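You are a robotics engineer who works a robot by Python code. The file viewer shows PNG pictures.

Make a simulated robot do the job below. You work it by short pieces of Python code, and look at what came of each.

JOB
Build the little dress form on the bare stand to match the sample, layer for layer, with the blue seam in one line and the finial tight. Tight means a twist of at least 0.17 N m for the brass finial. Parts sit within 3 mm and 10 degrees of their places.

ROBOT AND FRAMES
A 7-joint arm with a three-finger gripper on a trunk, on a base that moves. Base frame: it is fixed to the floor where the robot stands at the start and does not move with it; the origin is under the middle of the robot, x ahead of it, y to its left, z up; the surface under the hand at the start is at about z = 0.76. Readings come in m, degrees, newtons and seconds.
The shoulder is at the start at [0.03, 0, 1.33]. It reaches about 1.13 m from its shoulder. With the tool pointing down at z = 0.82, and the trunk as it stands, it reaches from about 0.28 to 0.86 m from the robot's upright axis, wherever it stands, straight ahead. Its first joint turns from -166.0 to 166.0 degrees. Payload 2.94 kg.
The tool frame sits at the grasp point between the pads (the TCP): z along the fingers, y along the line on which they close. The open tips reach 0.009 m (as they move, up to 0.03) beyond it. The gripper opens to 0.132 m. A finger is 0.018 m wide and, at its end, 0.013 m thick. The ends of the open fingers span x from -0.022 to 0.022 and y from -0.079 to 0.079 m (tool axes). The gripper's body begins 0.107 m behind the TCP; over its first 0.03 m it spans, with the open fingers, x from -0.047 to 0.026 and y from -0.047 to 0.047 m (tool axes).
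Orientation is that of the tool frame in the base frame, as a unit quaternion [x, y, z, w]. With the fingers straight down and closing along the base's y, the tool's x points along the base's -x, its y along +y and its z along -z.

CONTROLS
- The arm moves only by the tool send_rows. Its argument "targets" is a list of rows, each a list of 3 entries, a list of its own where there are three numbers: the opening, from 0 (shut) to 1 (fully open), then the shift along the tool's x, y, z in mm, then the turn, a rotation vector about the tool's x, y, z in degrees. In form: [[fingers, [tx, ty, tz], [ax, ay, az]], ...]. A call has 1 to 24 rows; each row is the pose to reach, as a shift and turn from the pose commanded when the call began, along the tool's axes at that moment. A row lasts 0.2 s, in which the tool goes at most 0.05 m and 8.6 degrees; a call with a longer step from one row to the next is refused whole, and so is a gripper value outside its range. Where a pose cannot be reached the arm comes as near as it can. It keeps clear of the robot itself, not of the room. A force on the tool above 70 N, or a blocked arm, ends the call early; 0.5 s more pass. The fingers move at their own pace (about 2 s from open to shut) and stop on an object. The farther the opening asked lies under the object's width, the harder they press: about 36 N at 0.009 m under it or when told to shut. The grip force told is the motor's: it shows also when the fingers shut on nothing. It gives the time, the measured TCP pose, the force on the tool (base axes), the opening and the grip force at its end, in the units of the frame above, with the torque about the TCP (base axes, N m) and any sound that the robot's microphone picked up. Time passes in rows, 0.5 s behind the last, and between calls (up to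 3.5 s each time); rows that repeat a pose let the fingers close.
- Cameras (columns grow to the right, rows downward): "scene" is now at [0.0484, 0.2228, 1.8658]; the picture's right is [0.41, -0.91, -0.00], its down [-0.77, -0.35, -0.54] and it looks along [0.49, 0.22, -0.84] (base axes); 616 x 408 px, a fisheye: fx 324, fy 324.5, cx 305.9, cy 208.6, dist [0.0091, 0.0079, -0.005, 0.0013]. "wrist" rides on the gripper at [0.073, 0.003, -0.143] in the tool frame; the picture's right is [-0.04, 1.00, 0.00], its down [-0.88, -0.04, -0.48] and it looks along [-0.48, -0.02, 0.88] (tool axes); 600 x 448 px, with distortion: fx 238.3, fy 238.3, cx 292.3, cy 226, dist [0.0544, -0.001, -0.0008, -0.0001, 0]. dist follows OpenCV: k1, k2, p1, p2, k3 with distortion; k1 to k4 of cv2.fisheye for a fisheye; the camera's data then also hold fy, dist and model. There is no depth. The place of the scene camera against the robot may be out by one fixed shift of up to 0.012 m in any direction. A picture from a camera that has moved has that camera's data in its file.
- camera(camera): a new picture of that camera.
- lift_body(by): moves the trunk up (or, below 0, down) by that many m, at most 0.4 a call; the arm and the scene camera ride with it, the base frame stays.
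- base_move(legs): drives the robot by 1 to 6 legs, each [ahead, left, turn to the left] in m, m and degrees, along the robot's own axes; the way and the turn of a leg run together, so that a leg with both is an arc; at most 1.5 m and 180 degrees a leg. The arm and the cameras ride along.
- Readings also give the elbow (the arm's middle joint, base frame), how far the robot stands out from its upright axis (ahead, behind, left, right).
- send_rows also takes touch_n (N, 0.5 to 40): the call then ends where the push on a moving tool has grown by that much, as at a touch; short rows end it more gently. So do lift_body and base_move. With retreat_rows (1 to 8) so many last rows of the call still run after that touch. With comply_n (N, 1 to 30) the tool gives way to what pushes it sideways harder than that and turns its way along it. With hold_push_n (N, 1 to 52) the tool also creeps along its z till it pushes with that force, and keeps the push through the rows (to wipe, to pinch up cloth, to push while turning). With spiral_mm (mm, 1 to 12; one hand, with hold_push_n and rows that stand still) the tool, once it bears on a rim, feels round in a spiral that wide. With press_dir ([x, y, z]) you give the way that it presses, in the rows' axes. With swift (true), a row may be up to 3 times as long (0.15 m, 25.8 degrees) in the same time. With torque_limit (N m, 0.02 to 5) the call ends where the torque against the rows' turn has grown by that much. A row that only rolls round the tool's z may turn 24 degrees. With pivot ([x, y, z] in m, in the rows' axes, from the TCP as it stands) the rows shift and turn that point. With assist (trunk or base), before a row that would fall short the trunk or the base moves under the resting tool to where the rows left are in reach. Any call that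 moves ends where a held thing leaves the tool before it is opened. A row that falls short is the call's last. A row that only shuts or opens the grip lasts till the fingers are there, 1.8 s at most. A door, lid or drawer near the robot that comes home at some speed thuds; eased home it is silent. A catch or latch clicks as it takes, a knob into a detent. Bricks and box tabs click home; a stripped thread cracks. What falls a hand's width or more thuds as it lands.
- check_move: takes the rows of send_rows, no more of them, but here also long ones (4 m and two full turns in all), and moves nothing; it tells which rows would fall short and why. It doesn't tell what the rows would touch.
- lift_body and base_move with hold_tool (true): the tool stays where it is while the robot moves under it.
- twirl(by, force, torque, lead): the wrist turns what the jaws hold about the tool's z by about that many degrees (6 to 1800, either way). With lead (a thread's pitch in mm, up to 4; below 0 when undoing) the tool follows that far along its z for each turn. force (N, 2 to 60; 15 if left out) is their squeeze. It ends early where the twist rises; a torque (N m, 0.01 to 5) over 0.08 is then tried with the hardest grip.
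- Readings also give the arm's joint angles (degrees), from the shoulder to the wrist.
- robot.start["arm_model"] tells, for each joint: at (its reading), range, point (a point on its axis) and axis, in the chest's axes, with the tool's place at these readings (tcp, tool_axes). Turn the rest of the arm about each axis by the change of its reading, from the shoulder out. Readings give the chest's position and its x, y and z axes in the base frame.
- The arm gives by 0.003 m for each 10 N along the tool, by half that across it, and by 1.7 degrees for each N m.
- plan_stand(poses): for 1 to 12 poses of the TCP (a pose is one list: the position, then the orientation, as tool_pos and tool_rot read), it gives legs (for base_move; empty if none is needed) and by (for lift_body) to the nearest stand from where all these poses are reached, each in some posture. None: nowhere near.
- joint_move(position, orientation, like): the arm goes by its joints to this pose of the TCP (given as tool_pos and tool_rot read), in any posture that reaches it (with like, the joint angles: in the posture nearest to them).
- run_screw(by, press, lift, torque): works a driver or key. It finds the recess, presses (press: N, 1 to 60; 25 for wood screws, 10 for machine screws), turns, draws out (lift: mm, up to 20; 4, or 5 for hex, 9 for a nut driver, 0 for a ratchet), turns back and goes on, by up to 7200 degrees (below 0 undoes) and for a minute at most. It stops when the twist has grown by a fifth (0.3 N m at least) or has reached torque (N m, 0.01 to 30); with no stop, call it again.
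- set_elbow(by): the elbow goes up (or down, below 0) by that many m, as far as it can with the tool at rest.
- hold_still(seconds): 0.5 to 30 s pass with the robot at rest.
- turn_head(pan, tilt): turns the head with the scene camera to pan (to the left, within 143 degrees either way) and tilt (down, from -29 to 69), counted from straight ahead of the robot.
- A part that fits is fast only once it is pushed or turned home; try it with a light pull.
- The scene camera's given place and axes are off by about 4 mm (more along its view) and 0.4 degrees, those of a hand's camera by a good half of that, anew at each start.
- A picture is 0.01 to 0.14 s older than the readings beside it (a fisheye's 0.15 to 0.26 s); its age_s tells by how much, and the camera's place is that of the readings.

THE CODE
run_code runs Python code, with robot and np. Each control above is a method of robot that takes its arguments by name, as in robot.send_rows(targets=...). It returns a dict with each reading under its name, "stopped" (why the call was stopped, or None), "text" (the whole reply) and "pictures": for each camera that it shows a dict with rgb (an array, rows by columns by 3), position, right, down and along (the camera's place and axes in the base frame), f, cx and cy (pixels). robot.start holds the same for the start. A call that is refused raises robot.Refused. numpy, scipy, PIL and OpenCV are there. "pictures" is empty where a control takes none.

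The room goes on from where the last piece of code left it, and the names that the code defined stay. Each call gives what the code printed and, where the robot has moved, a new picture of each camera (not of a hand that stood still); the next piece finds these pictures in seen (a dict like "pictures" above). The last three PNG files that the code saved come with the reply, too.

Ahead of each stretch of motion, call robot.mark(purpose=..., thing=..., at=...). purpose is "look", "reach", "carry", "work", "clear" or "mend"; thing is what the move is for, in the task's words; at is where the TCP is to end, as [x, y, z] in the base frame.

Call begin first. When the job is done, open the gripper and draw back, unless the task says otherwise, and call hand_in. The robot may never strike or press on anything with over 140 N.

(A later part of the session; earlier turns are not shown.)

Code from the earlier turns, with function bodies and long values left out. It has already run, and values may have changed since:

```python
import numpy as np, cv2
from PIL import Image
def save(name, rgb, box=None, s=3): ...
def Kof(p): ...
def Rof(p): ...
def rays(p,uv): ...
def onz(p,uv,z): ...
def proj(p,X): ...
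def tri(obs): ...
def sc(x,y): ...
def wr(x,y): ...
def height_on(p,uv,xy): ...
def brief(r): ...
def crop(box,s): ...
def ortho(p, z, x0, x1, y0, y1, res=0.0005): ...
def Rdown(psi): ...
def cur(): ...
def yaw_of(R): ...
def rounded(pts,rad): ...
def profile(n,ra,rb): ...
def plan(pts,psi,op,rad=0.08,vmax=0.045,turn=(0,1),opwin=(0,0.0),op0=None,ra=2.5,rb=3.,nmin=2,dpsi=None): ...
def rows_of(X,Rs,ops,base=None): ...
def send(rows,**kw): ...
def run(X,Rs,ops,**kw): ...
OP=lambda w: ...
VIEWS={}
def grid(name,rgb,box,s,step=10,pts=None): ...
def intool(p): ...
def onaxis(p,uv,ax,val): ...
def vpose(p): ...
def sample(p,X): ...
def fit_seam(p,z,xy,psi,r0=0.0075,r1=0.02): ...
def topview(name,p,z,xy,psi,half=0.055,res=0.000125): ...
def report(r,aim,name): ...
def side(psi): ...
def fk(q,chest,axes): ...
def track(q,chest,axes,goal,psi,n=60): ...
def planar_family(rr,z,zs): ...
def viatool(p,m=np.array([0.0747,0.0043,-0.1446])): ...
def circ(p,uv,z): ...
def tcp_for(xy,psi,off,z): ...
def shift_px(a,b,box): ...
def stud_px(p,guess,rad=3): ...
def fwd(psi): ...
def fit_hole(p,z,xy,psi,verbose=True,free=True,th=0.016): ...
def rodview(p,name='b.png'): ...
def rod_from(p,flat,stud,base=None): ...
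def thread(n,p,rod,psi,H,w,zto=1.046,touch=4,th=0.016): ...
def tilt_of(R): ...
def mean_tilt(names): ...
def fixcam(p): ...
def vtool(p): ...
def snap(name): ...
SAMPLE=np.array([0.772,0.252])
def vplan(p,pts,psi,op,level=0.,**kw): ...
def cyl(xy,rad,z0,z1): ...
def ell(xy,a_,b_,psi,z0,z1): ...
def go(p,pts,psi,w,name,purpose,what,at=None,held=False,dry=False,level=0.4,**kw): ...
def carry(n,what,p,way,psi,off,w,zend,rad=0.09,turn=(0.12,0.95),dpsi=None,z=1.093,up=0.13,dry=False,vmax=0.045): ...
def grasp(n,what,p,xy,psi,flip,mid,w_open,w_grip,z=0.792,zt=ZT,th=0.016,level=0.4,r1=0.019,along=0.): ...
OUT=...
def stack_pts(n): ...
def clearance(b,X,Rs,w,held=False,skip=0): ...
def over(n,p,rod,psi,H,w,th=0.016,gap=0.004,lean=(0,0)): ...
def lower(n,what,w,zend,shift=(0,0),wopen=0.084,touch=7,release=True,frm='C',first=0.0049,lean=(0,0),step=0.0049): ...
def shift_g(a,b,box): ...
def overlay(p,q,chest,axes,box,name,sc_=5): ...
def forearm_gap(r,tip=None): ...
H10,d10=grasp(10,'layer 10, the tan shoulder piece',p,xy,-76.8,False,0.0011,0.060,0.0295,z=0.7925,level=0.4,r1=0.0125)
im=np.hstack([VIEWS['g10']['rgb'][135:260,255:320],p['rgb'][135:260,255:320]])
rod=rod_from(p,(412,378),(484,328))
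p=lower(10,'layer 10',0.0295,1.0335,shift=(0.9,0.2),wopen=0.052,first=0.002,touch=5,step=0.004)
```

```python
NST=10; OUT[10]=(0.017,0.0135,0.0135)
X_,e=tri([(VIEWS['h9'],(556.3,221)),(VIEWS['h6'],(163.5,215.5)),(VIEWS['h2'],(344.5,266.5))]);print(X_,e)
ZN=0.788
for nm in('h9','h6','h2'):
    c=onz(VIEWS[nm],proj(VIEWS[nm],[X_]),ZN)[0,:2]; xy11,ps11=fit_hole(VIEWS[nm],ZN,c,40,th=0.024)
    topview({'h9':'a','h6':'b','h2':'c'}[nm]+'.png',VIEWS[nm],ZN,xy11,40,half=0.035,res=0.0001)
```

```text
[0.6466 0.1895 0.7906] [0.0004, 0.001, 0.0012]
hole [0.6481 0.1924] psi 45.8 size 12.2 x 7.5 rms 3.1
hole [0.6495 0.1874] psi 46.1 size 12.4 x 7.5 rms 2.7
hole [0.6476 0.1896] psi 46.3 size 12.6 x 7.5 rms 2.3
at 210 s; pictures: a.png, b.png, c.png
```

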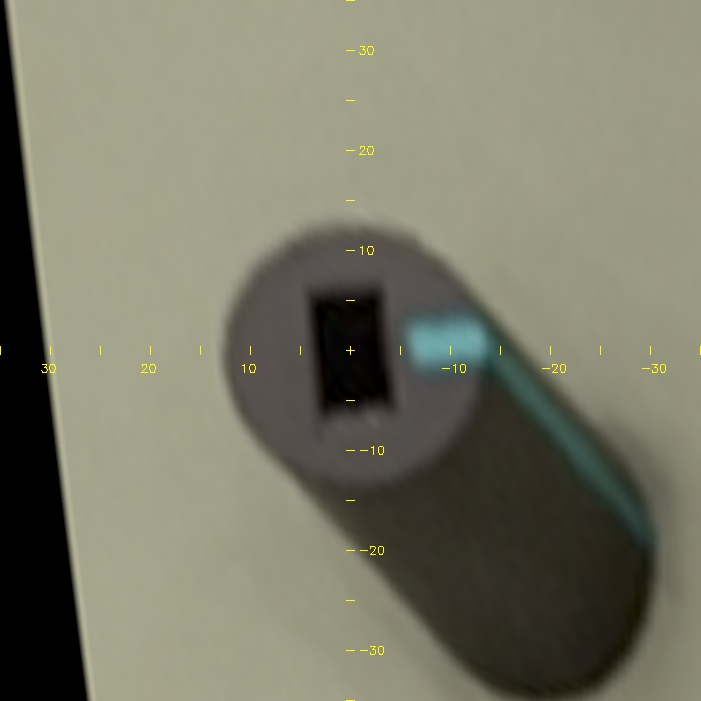

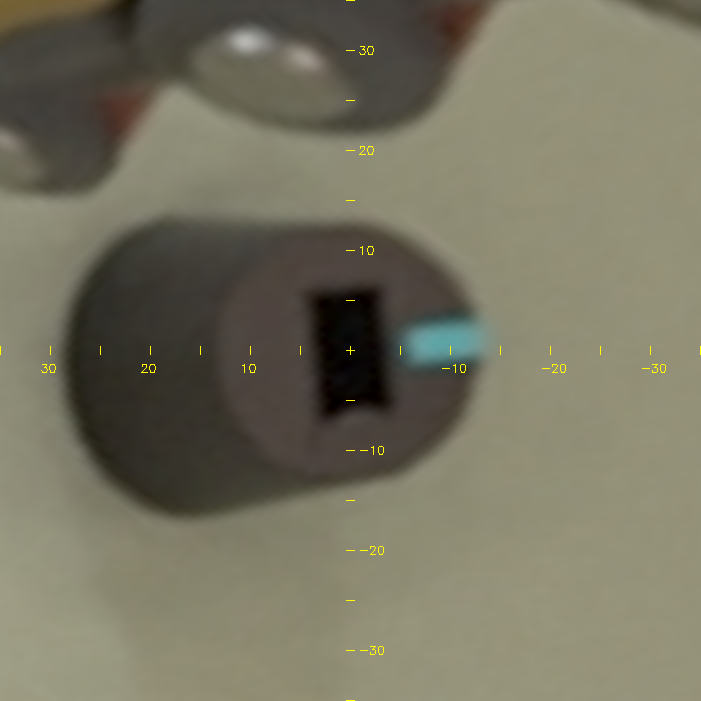

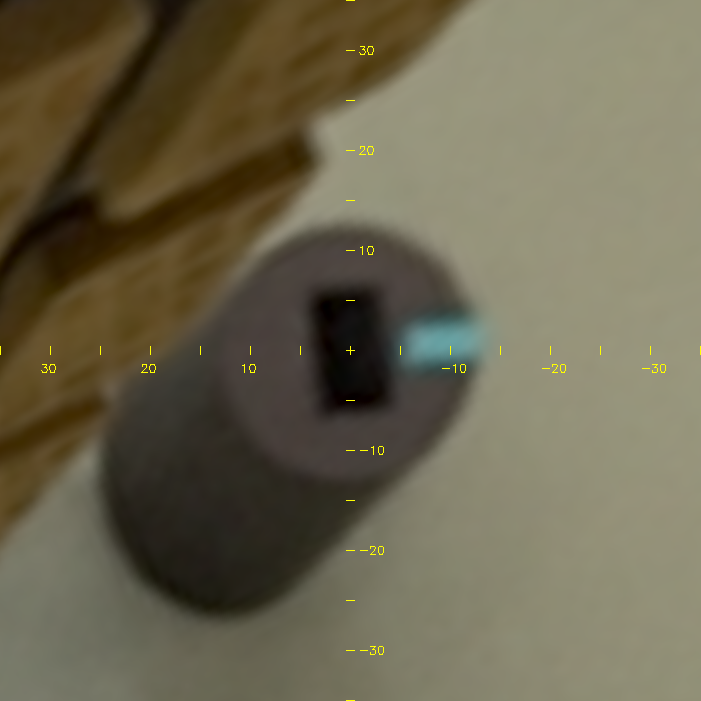

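```python
ZN=0.790; g=np.array([0.6468,0.1895])
q=VIEWS['h9']; f=lambda a: np.r_[np.array([0.6481,0.1924])+(350-a[1])*0.0001*fwd(40)[:2]+(350-a[0])*0.0001*side(40),0.788]
print('foot of the seam',height_on(q,proj(q,[f((652,540))])[0],g+0.0138*-side(46)))
p=VIEWS['R10']; vp,vR=vpose(p)
pts=[vp+[0,0,0.05],vp+[0,0,0.06]+0.07*fwd(-75),[0.585,0.30,1.02],[g[0]-0.012,g[1]-0.002,0.92],[g[0],g[1],0.85]]
p=go(p,pts,46,0.050,'h11','reach','layer 11, the black neck',at=[g[0],g[1],0.796],rad=[0.025,0.04,0.12,0.04],turn=(0.15,0.95),ra=3.5,rb=3,vmax=0.044)
xy,psi=fit_hole(p,ZN,g,46,th=0.025); psi2=fit_seam(p,ZN,xy,psi,r0=0.007,r1=0.012)
topview('a.png',p,ZN,xy,psi,half=0.035,res=0.0001)
```

```text
foot of the seam [0.6568 0.1799 0.7672]
20 every row is in reach {'rod': (0.017, 1), 'stack': (0.01, 1), 'sample': (0.011, 19), 'sign': (0.133, 19), 'finial': (0.314, 1), 'foot': (0.239, 1)}
stopped None | t 214.8 | tool_pos [0.6468, 0.1875, 0.8486] | tool_rot [-0.389, 0.921, 0.0, 0.0] | force [0.1, 0.4, 0.3] | torque [0.02, -0.03, 0.02] | opening 0.0508 | grip_force 0.1 | joint angles [33.6, 8.8, 33.2, 94.8, 0.2, 42.8, -59.1] | robot x, y, heading [0.0996, 0.2964, 20.6] | 
   vTCP [0.6449 0.188  0.8498] off mm [-1.9 -1.5 -0.2] yaw 45.77 tilt [-0.02 -0.37 -0.  ] cam in tool [  73.     8.6 -144.7]
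hole [0.6464 0.1891] psi 42.5 size 13.3 x 7.2 rms 2.4
seam psi 44.5 (through the hole 46.2), passes hole by 0.29 mm
at 215 s; pictures: scene, wrist, a.png
```

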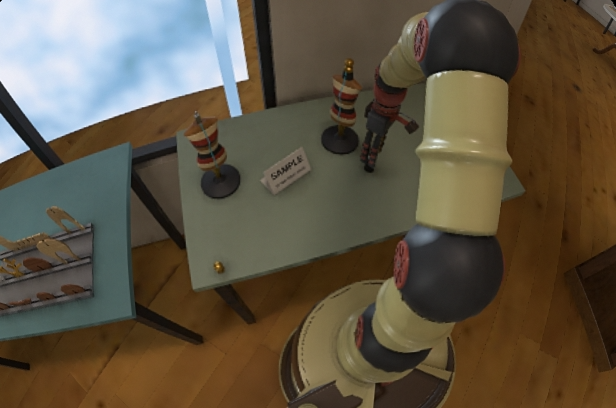

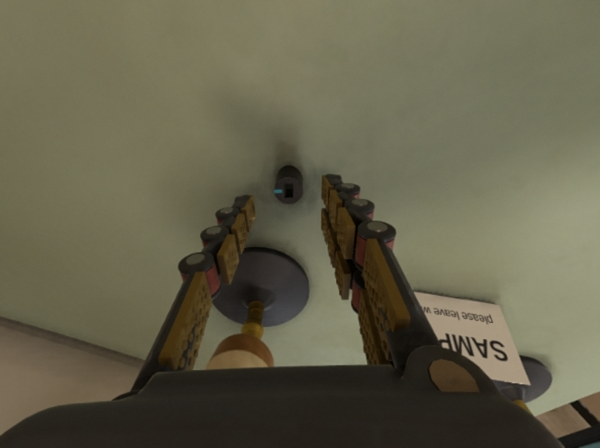

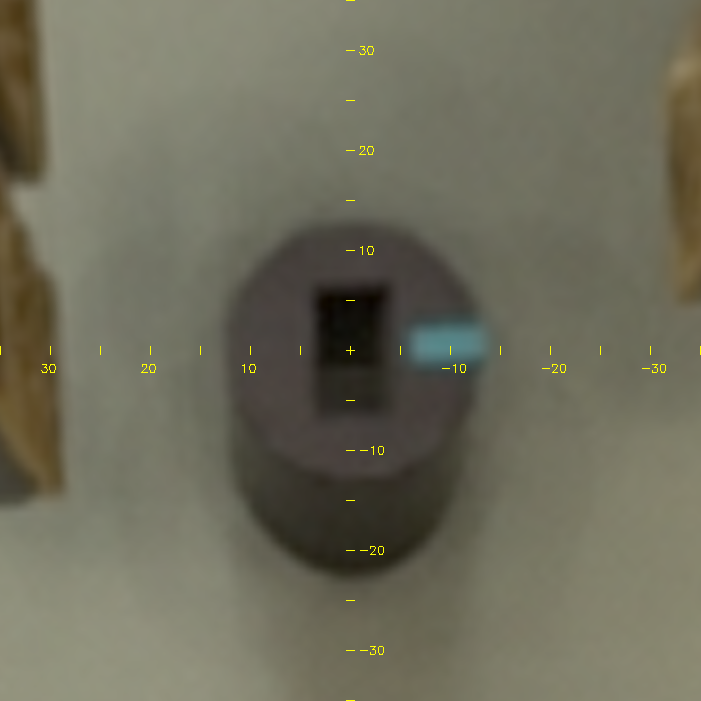

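```python
H11,d11=grasp(11,'layer 11, the black neck',p,xy,45.6,False,0.0,0.050,0.0205,z=0.7955,zt=ZN,th=0.025,level=0.4,r1=0.012)
p=VIEWS['g11'];vp,vR=vpose(p); topview('b.png',p,vp[2]-H11[2],(vp+vR.apply(H11))[:2],yaw_of(vR),half=0.03,res=0.00008)
```

```text
{'rod': (0.373, 3), 'stack': (0.337, 1), 'sample': (0.011, 6), 'sign': (0.128, 6), 'finial': (0.468, 6), 'foot': (0.344, 6)}
stopped None | t 217.6 | tool_pos [0.6489, 0.19, 0.7957] | tool_rot [-0.389, 0.921, 0.001, -0.001] | force [0.0, -0.4, 0.1] | torque [-0.02, -0.03, -0.03] | opening 0.0263 | grip_force 17.9 | joint angles [33.2, 12.8, 35.8, 93.8, 0.3, 37.6, -58.8] | robot x, y, heading [0.0996, 0.2964, 20.6] | 
   vTCP [0.6466 0.191  0.7958] off mm [0.1 1.9 0.3] yaw 45.85 tilt [0.13 0.03 0.  ] cam in tool [  72.6    8.6 -143.7]
hole [0.6459 0.1897] psi 44.6 size 12.9 x 7.9 rms 2.4
seam psi 45.5 (through the hole 45.5), passes hole by -0.01 mm
hole in tool [ 0.0014 -0.0004  0.0057] turned in hand -0.4
at 218 s; pictures: scene, wrist, a.png, b.png
```

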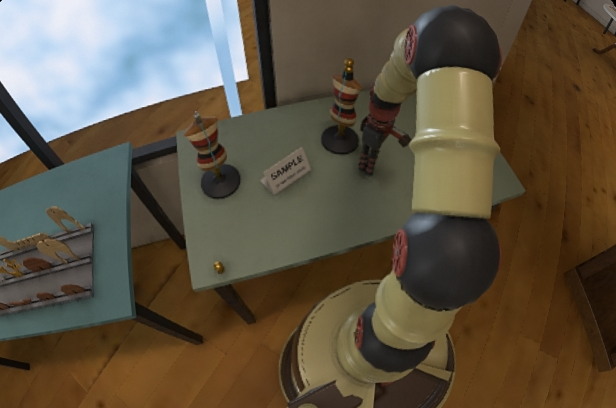

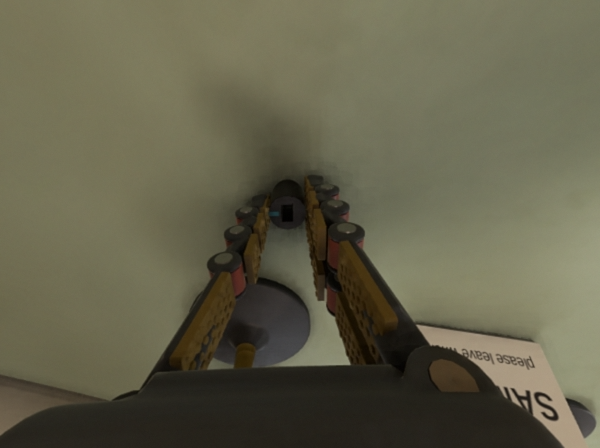

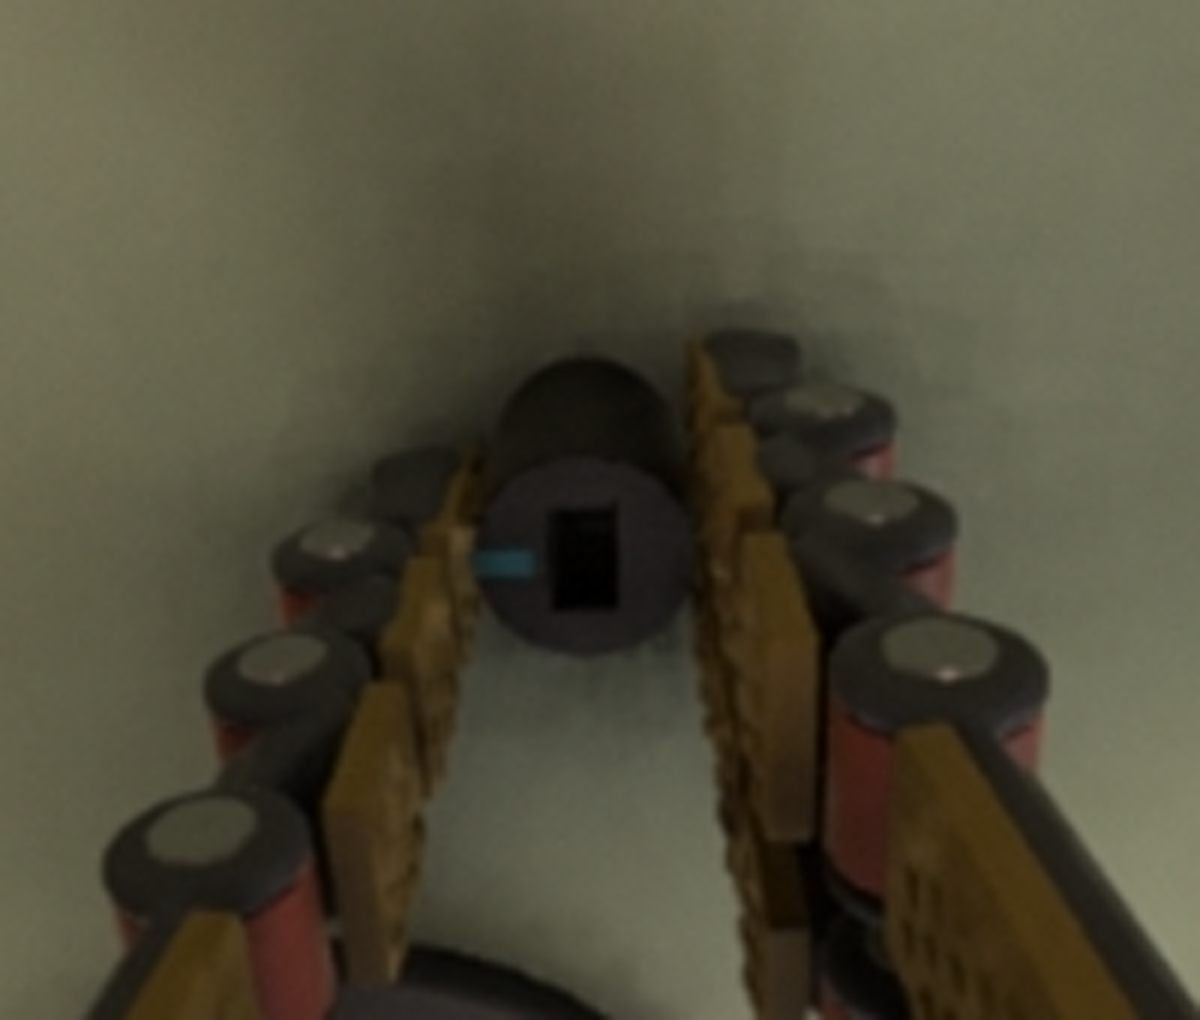

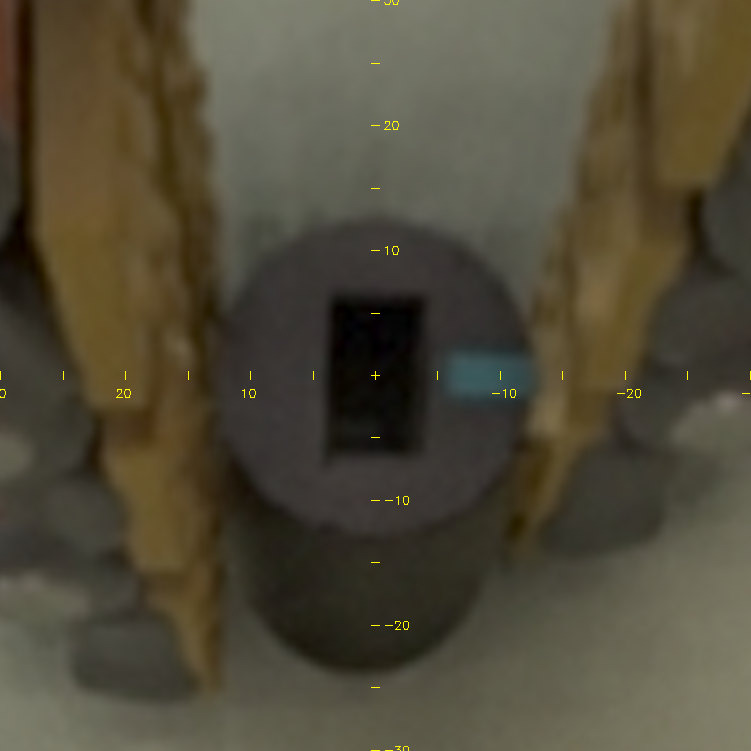

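```python
H11=np.array([0.0009,-0.0004,0.0067])
p=carry(11,'layer 11, the black neck',VIEWS['g11'],[[0.585,0.26,1.02],[0.635,0.52,1.10]],-62,(0.040,0.014),0.0205,1.051,rad=[0.04,0.11,0.05],up=0.05,z=1.097,turn=(0.12,0.95),vmax=0.044)
im=np.hstack([VIEWS['g11']['rgb'][170:240,255:320],p['rgb'][170:240,255:320]]); save('c.png',(255*(im/255.)**0.6).astype(np.uint8),None,10)
```

```text
20 every row is in reach {'rod': (0.015, 19), 'stack': (0.049, 19), 'sample': (0.01, 2), 'sign': (0.12, 4), 'finial': (0.351, 15), 'foot': (0.287, 14)}
stopped None | t 222.7 | tool_pos [0.6689, 0.5983, 1.0949] | tool_rot [0.516, 0.857, 0.0, -0.002] | force [-0.8, -0.2, 0.6] | torque [-0.02, 0.05, 0.03] | opening 0.0263 | grip_force 18.3 | joint angles [-7.8, 13.4, 16.0, 74.5, 0.1, 76.0, 90.3] | robot x, y, heading [0.0996, 0.2964, 20.6] | 
   vTCP [0.6672 0.6009 1.0953] off mm [ 0.8 -0.3 -1.7] yaw -62.09 tilt [-0.08  0.27  0.  ] cam in tool [  74.8    6.3 -144. ]
at 223 s; pictures: scene, wrist, b.png, a.png, c.png
```

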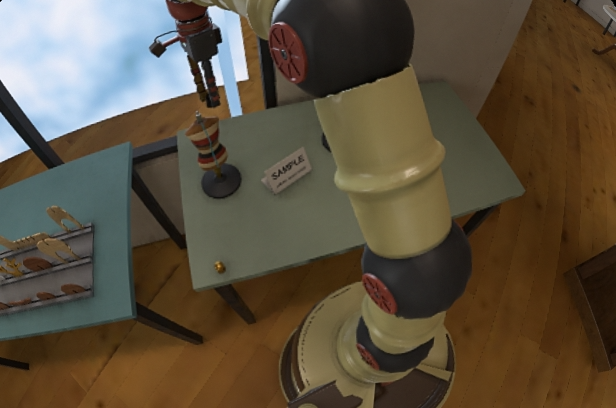

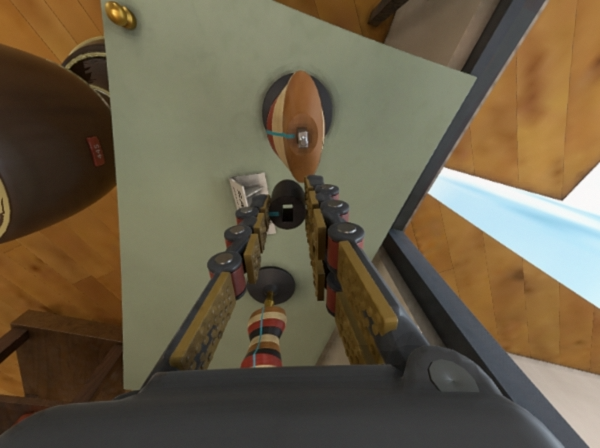

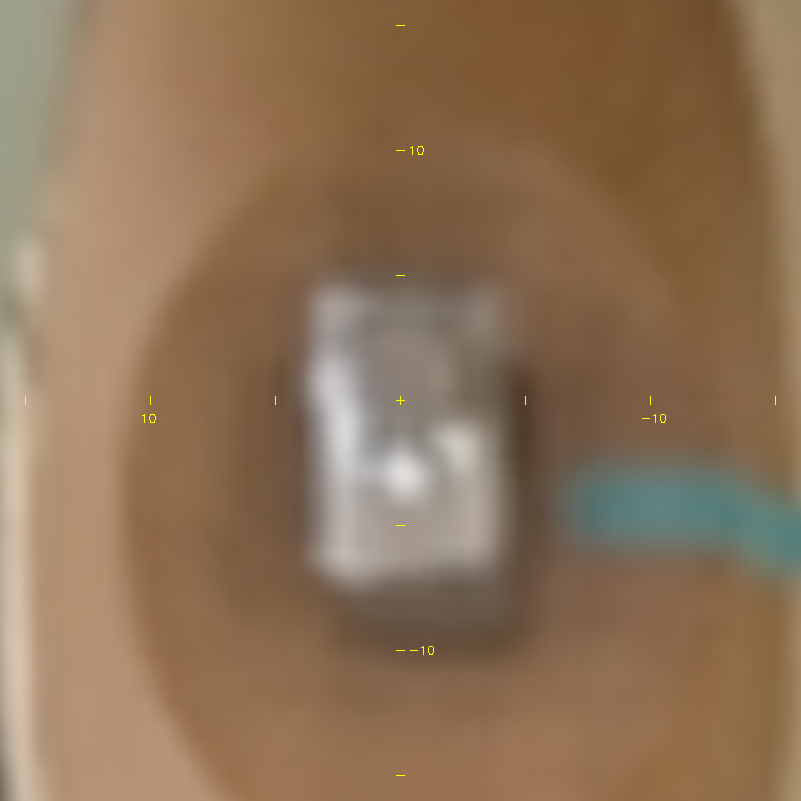

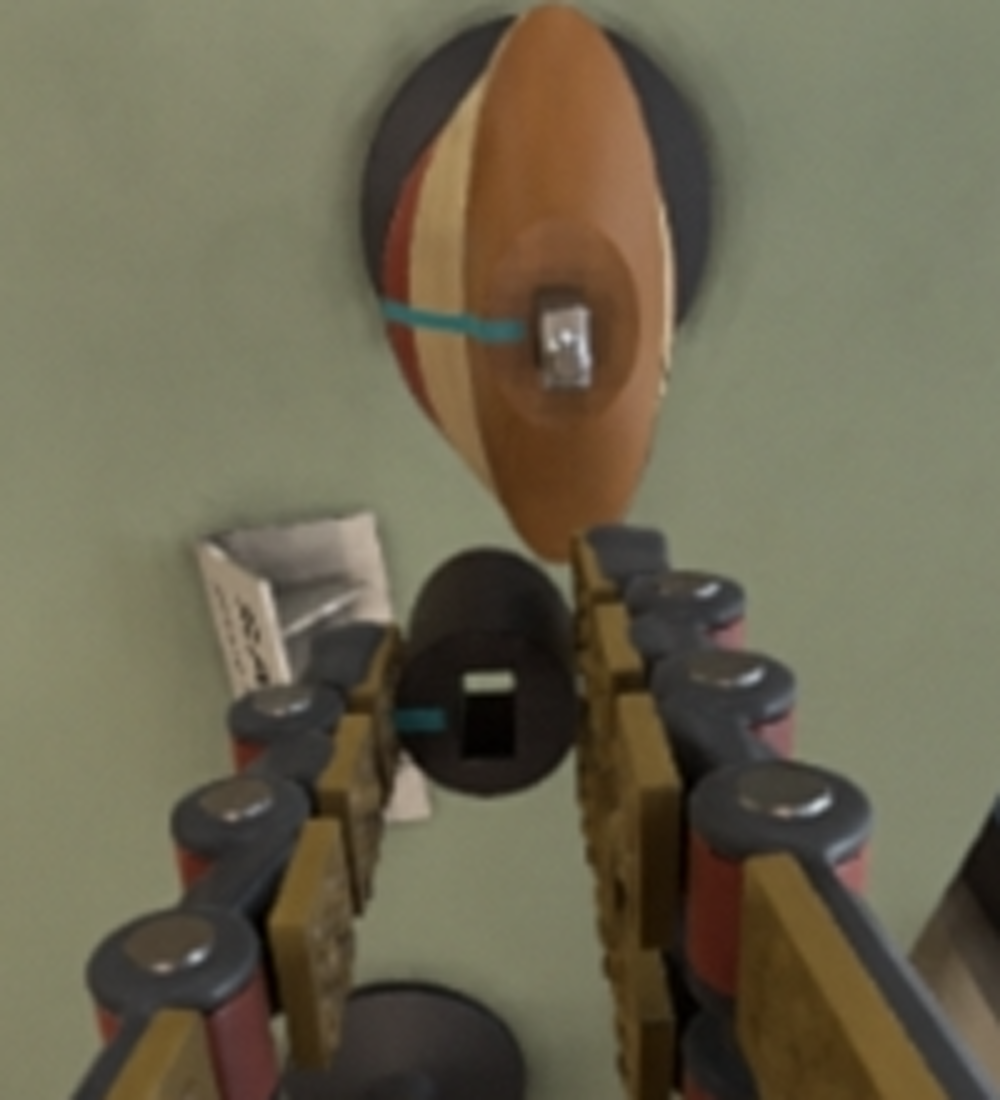

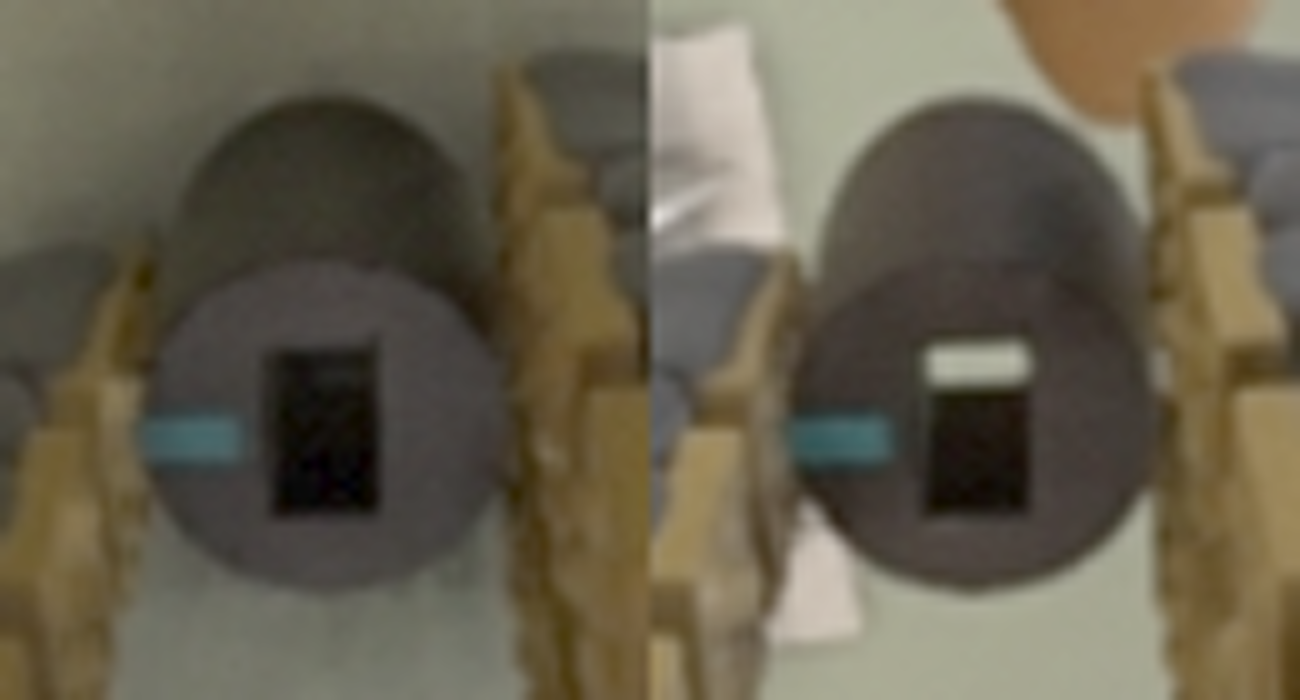

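```python
rod=rod_from(p,(406,430),(407,370))
p=over(11,p,rod,-61.8,H11,0.0205,th=0.025,gap=0.004)
vp,vR=vpose(p); e=(vR.inv().apply(np.r_[rod,vp[2]-H11[2]]-vp)-H11)[:2]*1000
p=lower(11,'layer 11',0.0205,1.052,shift=(0.35*e[0]+0.2,0.35*e[1]+0.2),wopen=0.048,first=0.002,touch=5,step=0.0035)
```

```text
rod by flat [0.6592 0.6439] by stud [0.6591 0.6433] diff mm along/side [ 0.46 -0.41]
stopped None | t 224.2 | tool_pos [0.6615, 0.6411, 1.0898] | tool_rot [0.516, 0.857, -0.001, -0.001] | force [-0.4, 0.4, -1.4] | torque [-0.03, -0.01, -0.01] | opening 0.0263 | grip_force 17.4 | joint angles [-11.5, 15.7, 15.6, 72.3, 0.1, 76.3, 94.0] | robot x, y, heading [0.0996, 0.2964, 20.6] | 
   vTCP [0.6602 0.6432 1.0907] off mm [0.3 0.2 1. ] yaw -62.00 tilt [-0.11  0.11 -0.  ] cam in tool [  74.1    5.9 -144.6]
stud if centred [[287.6222 197.3821]] rod in tool by readings [-0.  -0.4]
stopped None | t 227.5 | tool_pos [0.6631, 0.6414, 1.0515] | tool_rot [0.514, 0.858, -0.001, 0.0] | force [0.2, 0.8, 0.3] | torque [0.01, 0.04, 0.04] | opening 0.0482 | grip_force 0.0 | joint angles [-11.5, 15.7, 17.8, 74.5, 0.0, 71.9, 93.8] | robot x, y, heading [0.0996, 0.2964, 20.6] | 
   vTCP [0.6609 0.6414 1.0528] off mm [ 0.7 -2.1  0.8] yaw -61.79 tilt [-0.27  0.16 -0.  ] cam in tool [  72.6    4.6 -145. ]
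force in tool [ 0.6  0.6 -0.3]
at 228 s; pictures: scene, wrist, b.png, a.png
```

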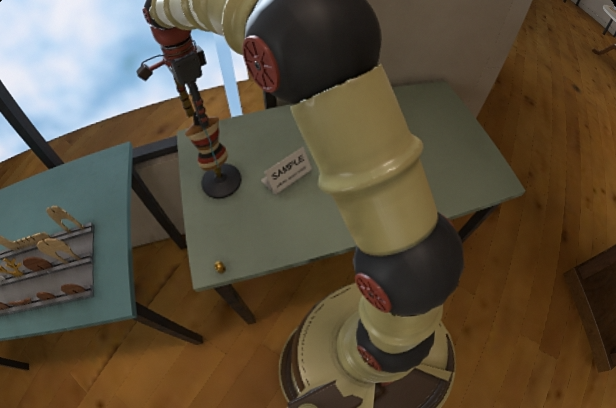

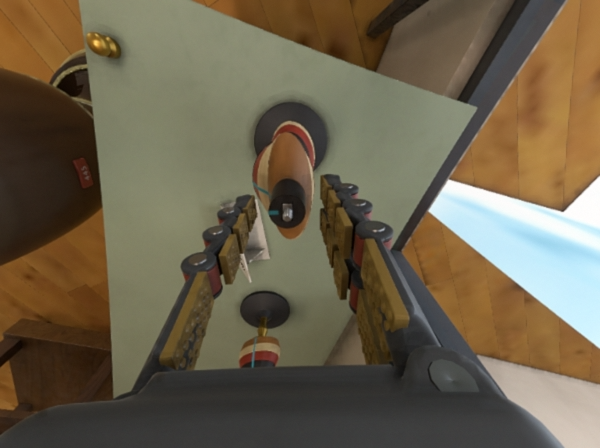

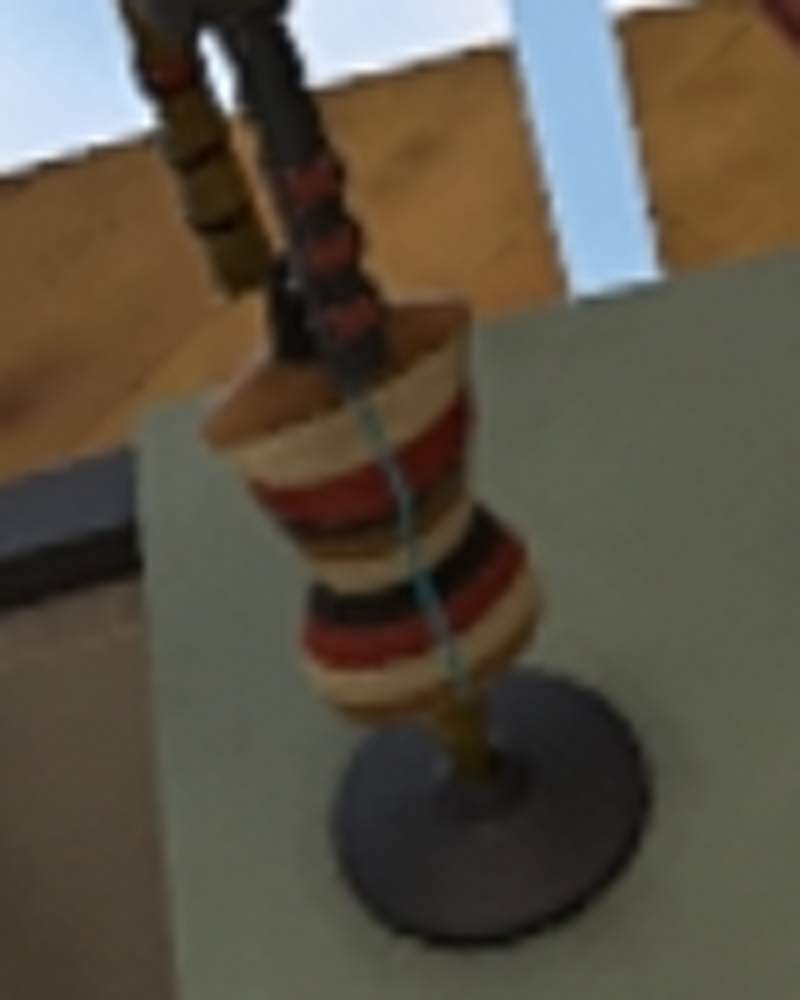

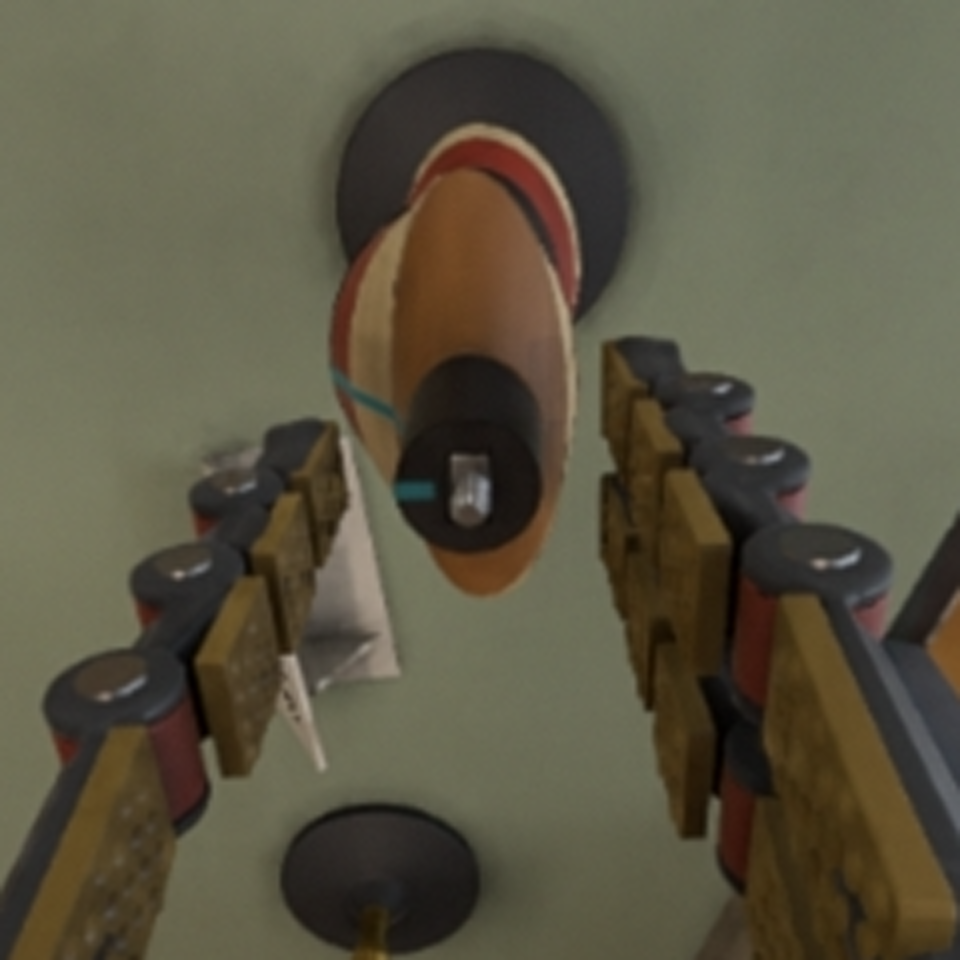

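```python
NST=11
def sideview(name,p,xy,z0,z1,half=0.025,res=0.00008):
    d=np.array(xy)-p['position'][:2];d/=np.linalg.norm(d);n=np.array([d[1],-d[0]])
    gs=np.arange(-half,half,res);zs=np.arange(z1,z0,-res);Z,G=np.meshgrid(zs,gs,indexing='ij')
    X=np.c_[np.array(xy)+G.ravel()[:,None]*n,Z.ravel()]
    im=np.clip(sample(p,X).reshape(len(zs),len(gs),3),0,255);im=(255*(im/255)**0.7).astype(np.uint8).copy();c=len(gs)//2
    for z in np.arange(np.ceil(z0*200)/200,z1,0.005):
        k=int((z1-z)/res);cv2.line(im,(c-5,k),(c+5,k),(0,255,255),1);cv2.putText(im,'%.0f'%(z*1000),(5,k+4),0,.45,(0,255,255),1)
    for mm in range(-20,21,5): k=c+int(mm/1000/res);cv2.line(im,(k,0),(k,12),(0,255,255),1)
    el=np.degrees(np.arctan2(p['position'][2]-(z0+z1)/2,np.linalg.norm(np.array(xy)-p['position'][:2]))); print(name,'elevation',round(el,1))
    return im
FIN=np.array([0.379,0.646])
ims=[sideview(k,VIEWS[k],FIN,0.745,0.82) for k in('R7','h7','g7')]
Image.fromarray(np.hstack(ims[:2])).save('a.png')
ims=[sideview('W1',VIEWS['W1'],SAMPLE+[0.001,0.001],1.02,1.105),sideview('W',VIEWS['W'],SAMPLE+[0.001,0.001],1.02,1.105)]
Image.fromarray(np.hstack(ims)).save('b.png')
grid('c.png',VIEWS['R11']['rgb'],(265,185,310,235),18,5)
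```

```text
R7 elevation 53.6
h7 elevation 66.3
g7 elevation 59.0
W1 elevation 31.7
W elevation 21.5
at 228 s; pictures: a.png, b.png, c.png
```

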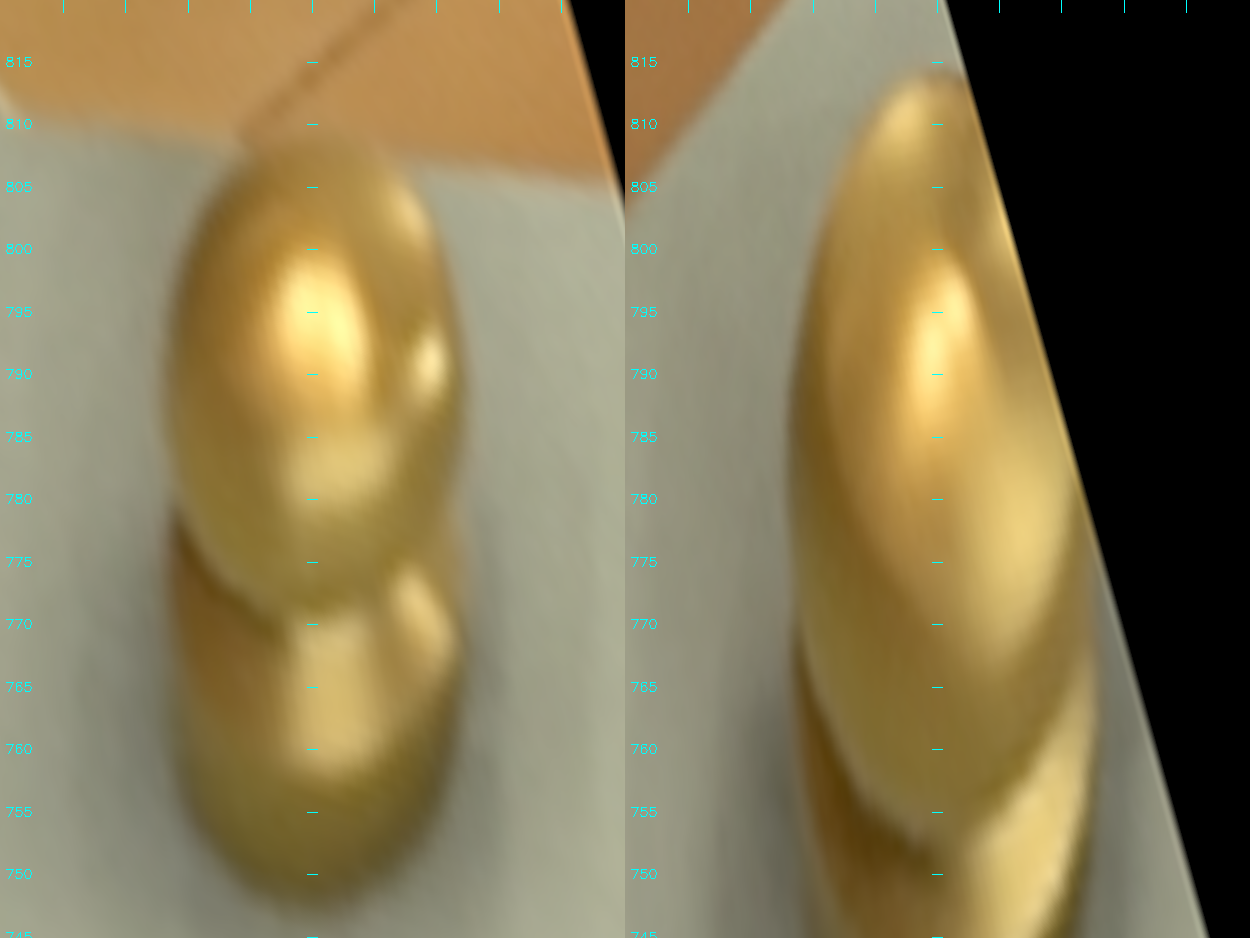

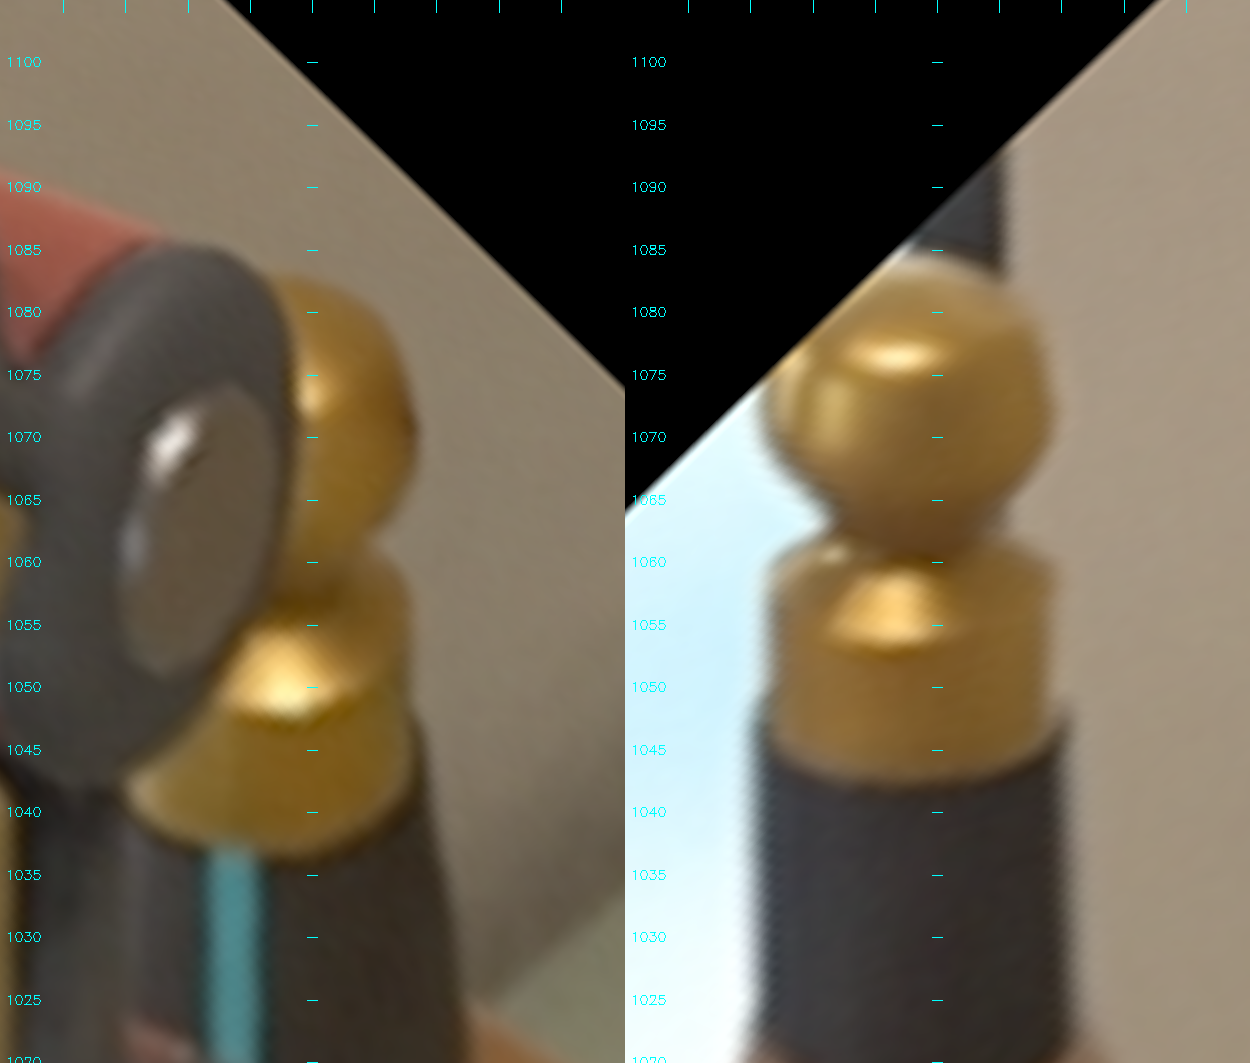

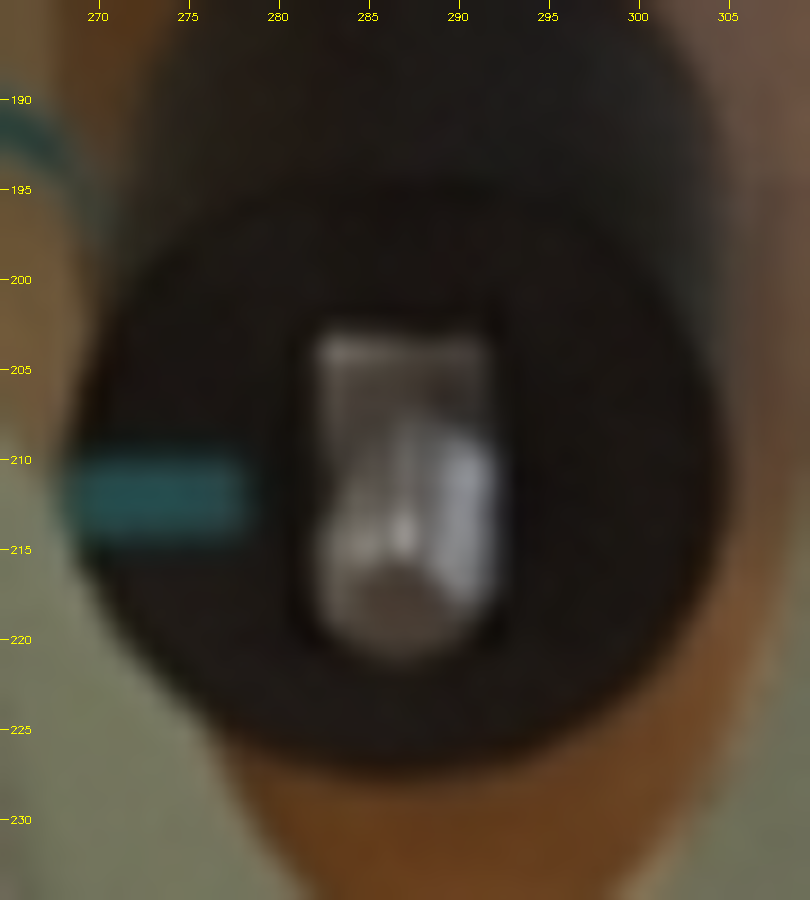

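```python
t=vtool(VIEWS['g11']); cc=crop((190,120),6)
print(onaxis(t,[cc(697,340),cc(735,415),cc(722,428),cc(762,520),cc(755,535),cc(800,645)],0,0.022))
p=VIEWS['R11']; vp,vR=vpose(p); g=FIN
pts=[vp+[0,0,0.06],[0.42,0.646,1.05],[g[0],g[1],0.93],[g[0],g[1],0.855]]
p=go(p,pts,35,0.048,'hF','reach','the brass finial',at=[g[0],g[1],0.7945],rad=[0.025,0.1,0.03],turn=(0.12,0.97),ra=3.5,rb=3,vmax=0.042)
u=proj(p,[[*FIN,0.7895]])[0].astype(int); grid('a.png',p['rgb'],(u[0]-30,u[1]-35,u[0]+30,u[1]+25),15,5)
topview('b.png',p,0.7895,FIN,35,half=0.03,res=0.00008)
```

```text
[[ 0.022   0.0138  0.0213]
 [ 0.022   0.0163 -0.0051]
 [ 0.022   0.0147 -0.0088]
 [ 0.022   0.0166 -0.0317]
 [ 0.022   0.0158 -0.0347]
 [ 0.022   0.0173 -0.054 ]]
17 every row is in reach {'rod': (0.018, 1), 'stack': (0.01, 1), 'sample': (0.32, 1), 'sign': (0.215, 15), 'finial': (0.03, 16), 'foot': (0.191, 16)}
stopped None | t 231.5 | tool_pos [0.3799, 0.6471, 0.8525] | tool_rot [-0.299, 0.954, 0.001, 0.0] | force [-0.3, -0.4, -0.4] | torque [0.01, -0.02, -0.03] | opening 0.0482 | grip_force 0.0 | joint angles [-32.9, -5.5, 37.3, 110.3, 0.3, 37.5, 18.3] | robot x, y, heading [0.0996, 0.2964, 20.6] | 
   vTCP [0.3774 0.6476 0.853 ] off mm [-1.6  1.6 -2. ] yaw 34.93 tilt [ 0.23 -0.15  0.  ] cam in tool [  73.7    7.9 -144. ]
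at 232 s; pictures: scene, wrist, a.png, b.png
```

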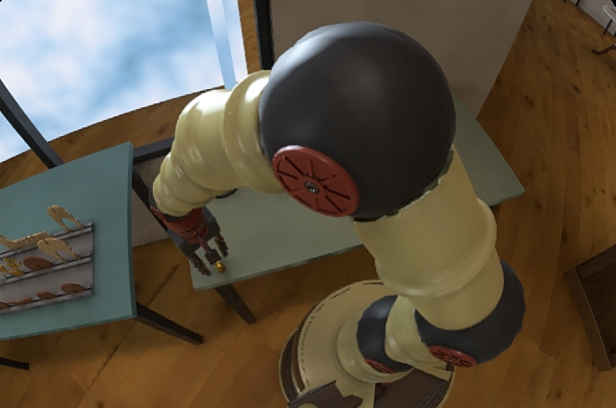

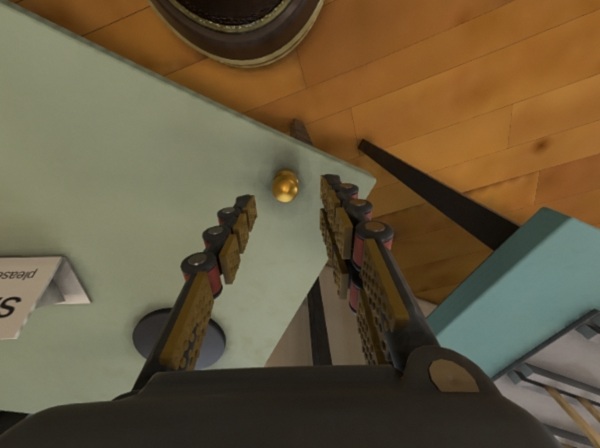

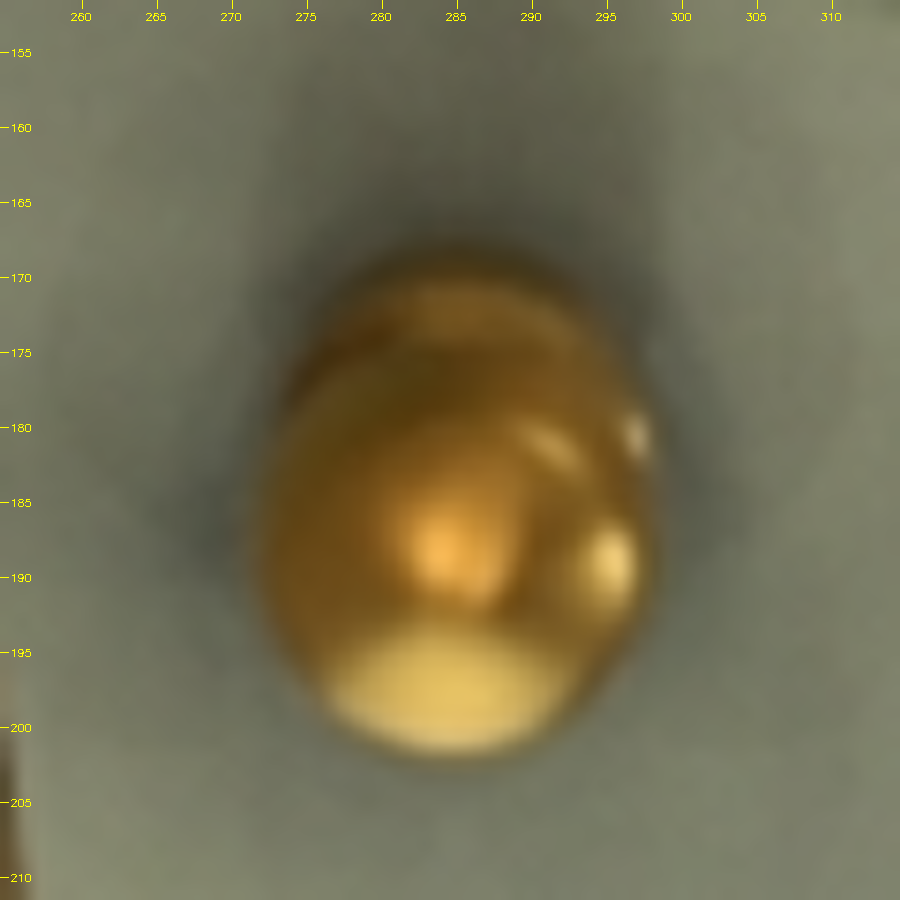

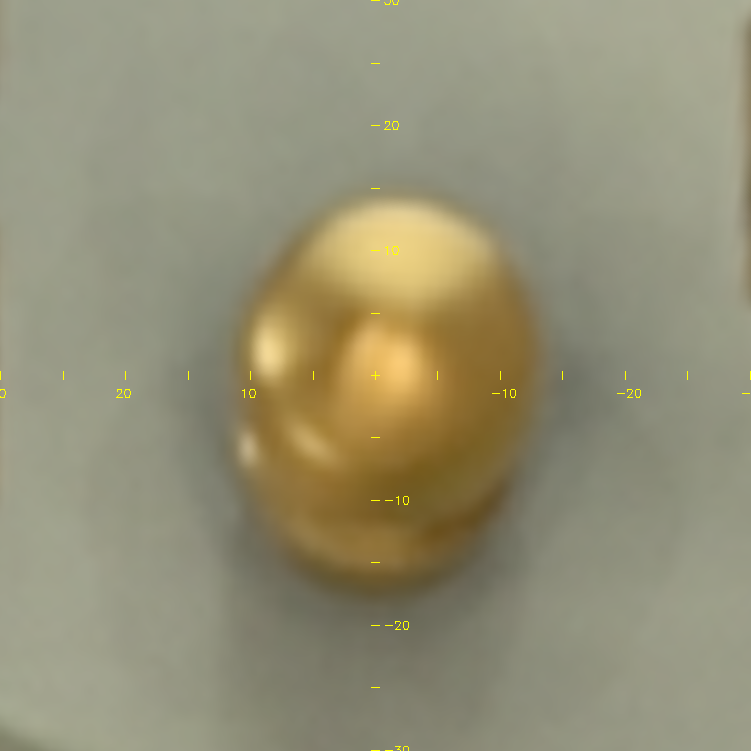

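```python
g=onz(p,[(284.9,188.4)],0.7895)[0,:2]; z=0.794; vp,_=vpose(p); print(g)
X,Rs,ops,b=vplan(p,[[g[0],g[1],(vp[2]*2+z)/3],[g[0],g[1],z]],50,OP(0.048),level=0.4,vmax=0.014,rad=0.015,turn=(0,0.7),ra=2,rb=3)
rows=rows_of(X,Rs,ops,b); rows.append([OP(0.017),rows[-1][1],rows[-1][2]])
r=send(rows); p=report(r,X[-1],'gF'); vp,vR=vpose(p)
grid('a.png',(255*(p['rgb']/255.)**0.7).astype(np.uint8),(250,165,330,245),12,5)
```

```text
[0.3803 0.6457]
stopped None | t 234.7 | tool_pos [0.3831, 0.6449, 0.7951] | tool_rot [-0.424, 0.906, -0.002, -0.002] | force [-0.7, 0.6, 1.9] | torque [-0.01, -0.01, -0.02] | opening 0.0237 | grip_force 21.1 | joint angles [-32.6, -0.7, 41.2, 108.9, -0.2, 30.6, 3.1] | robot x, y, heading [0.0996, 0.2964, 20.6] | 
   vTCP [0.3794 0.6463 0.7962] off mm [-1.   0.7  2.2] yaw 50.19 tilt [-0.27 -0.06  0.  ] cam in tool [  73.1   10.2 -144.7]
at 235 s; pictures: scene, wrist, a.png
```

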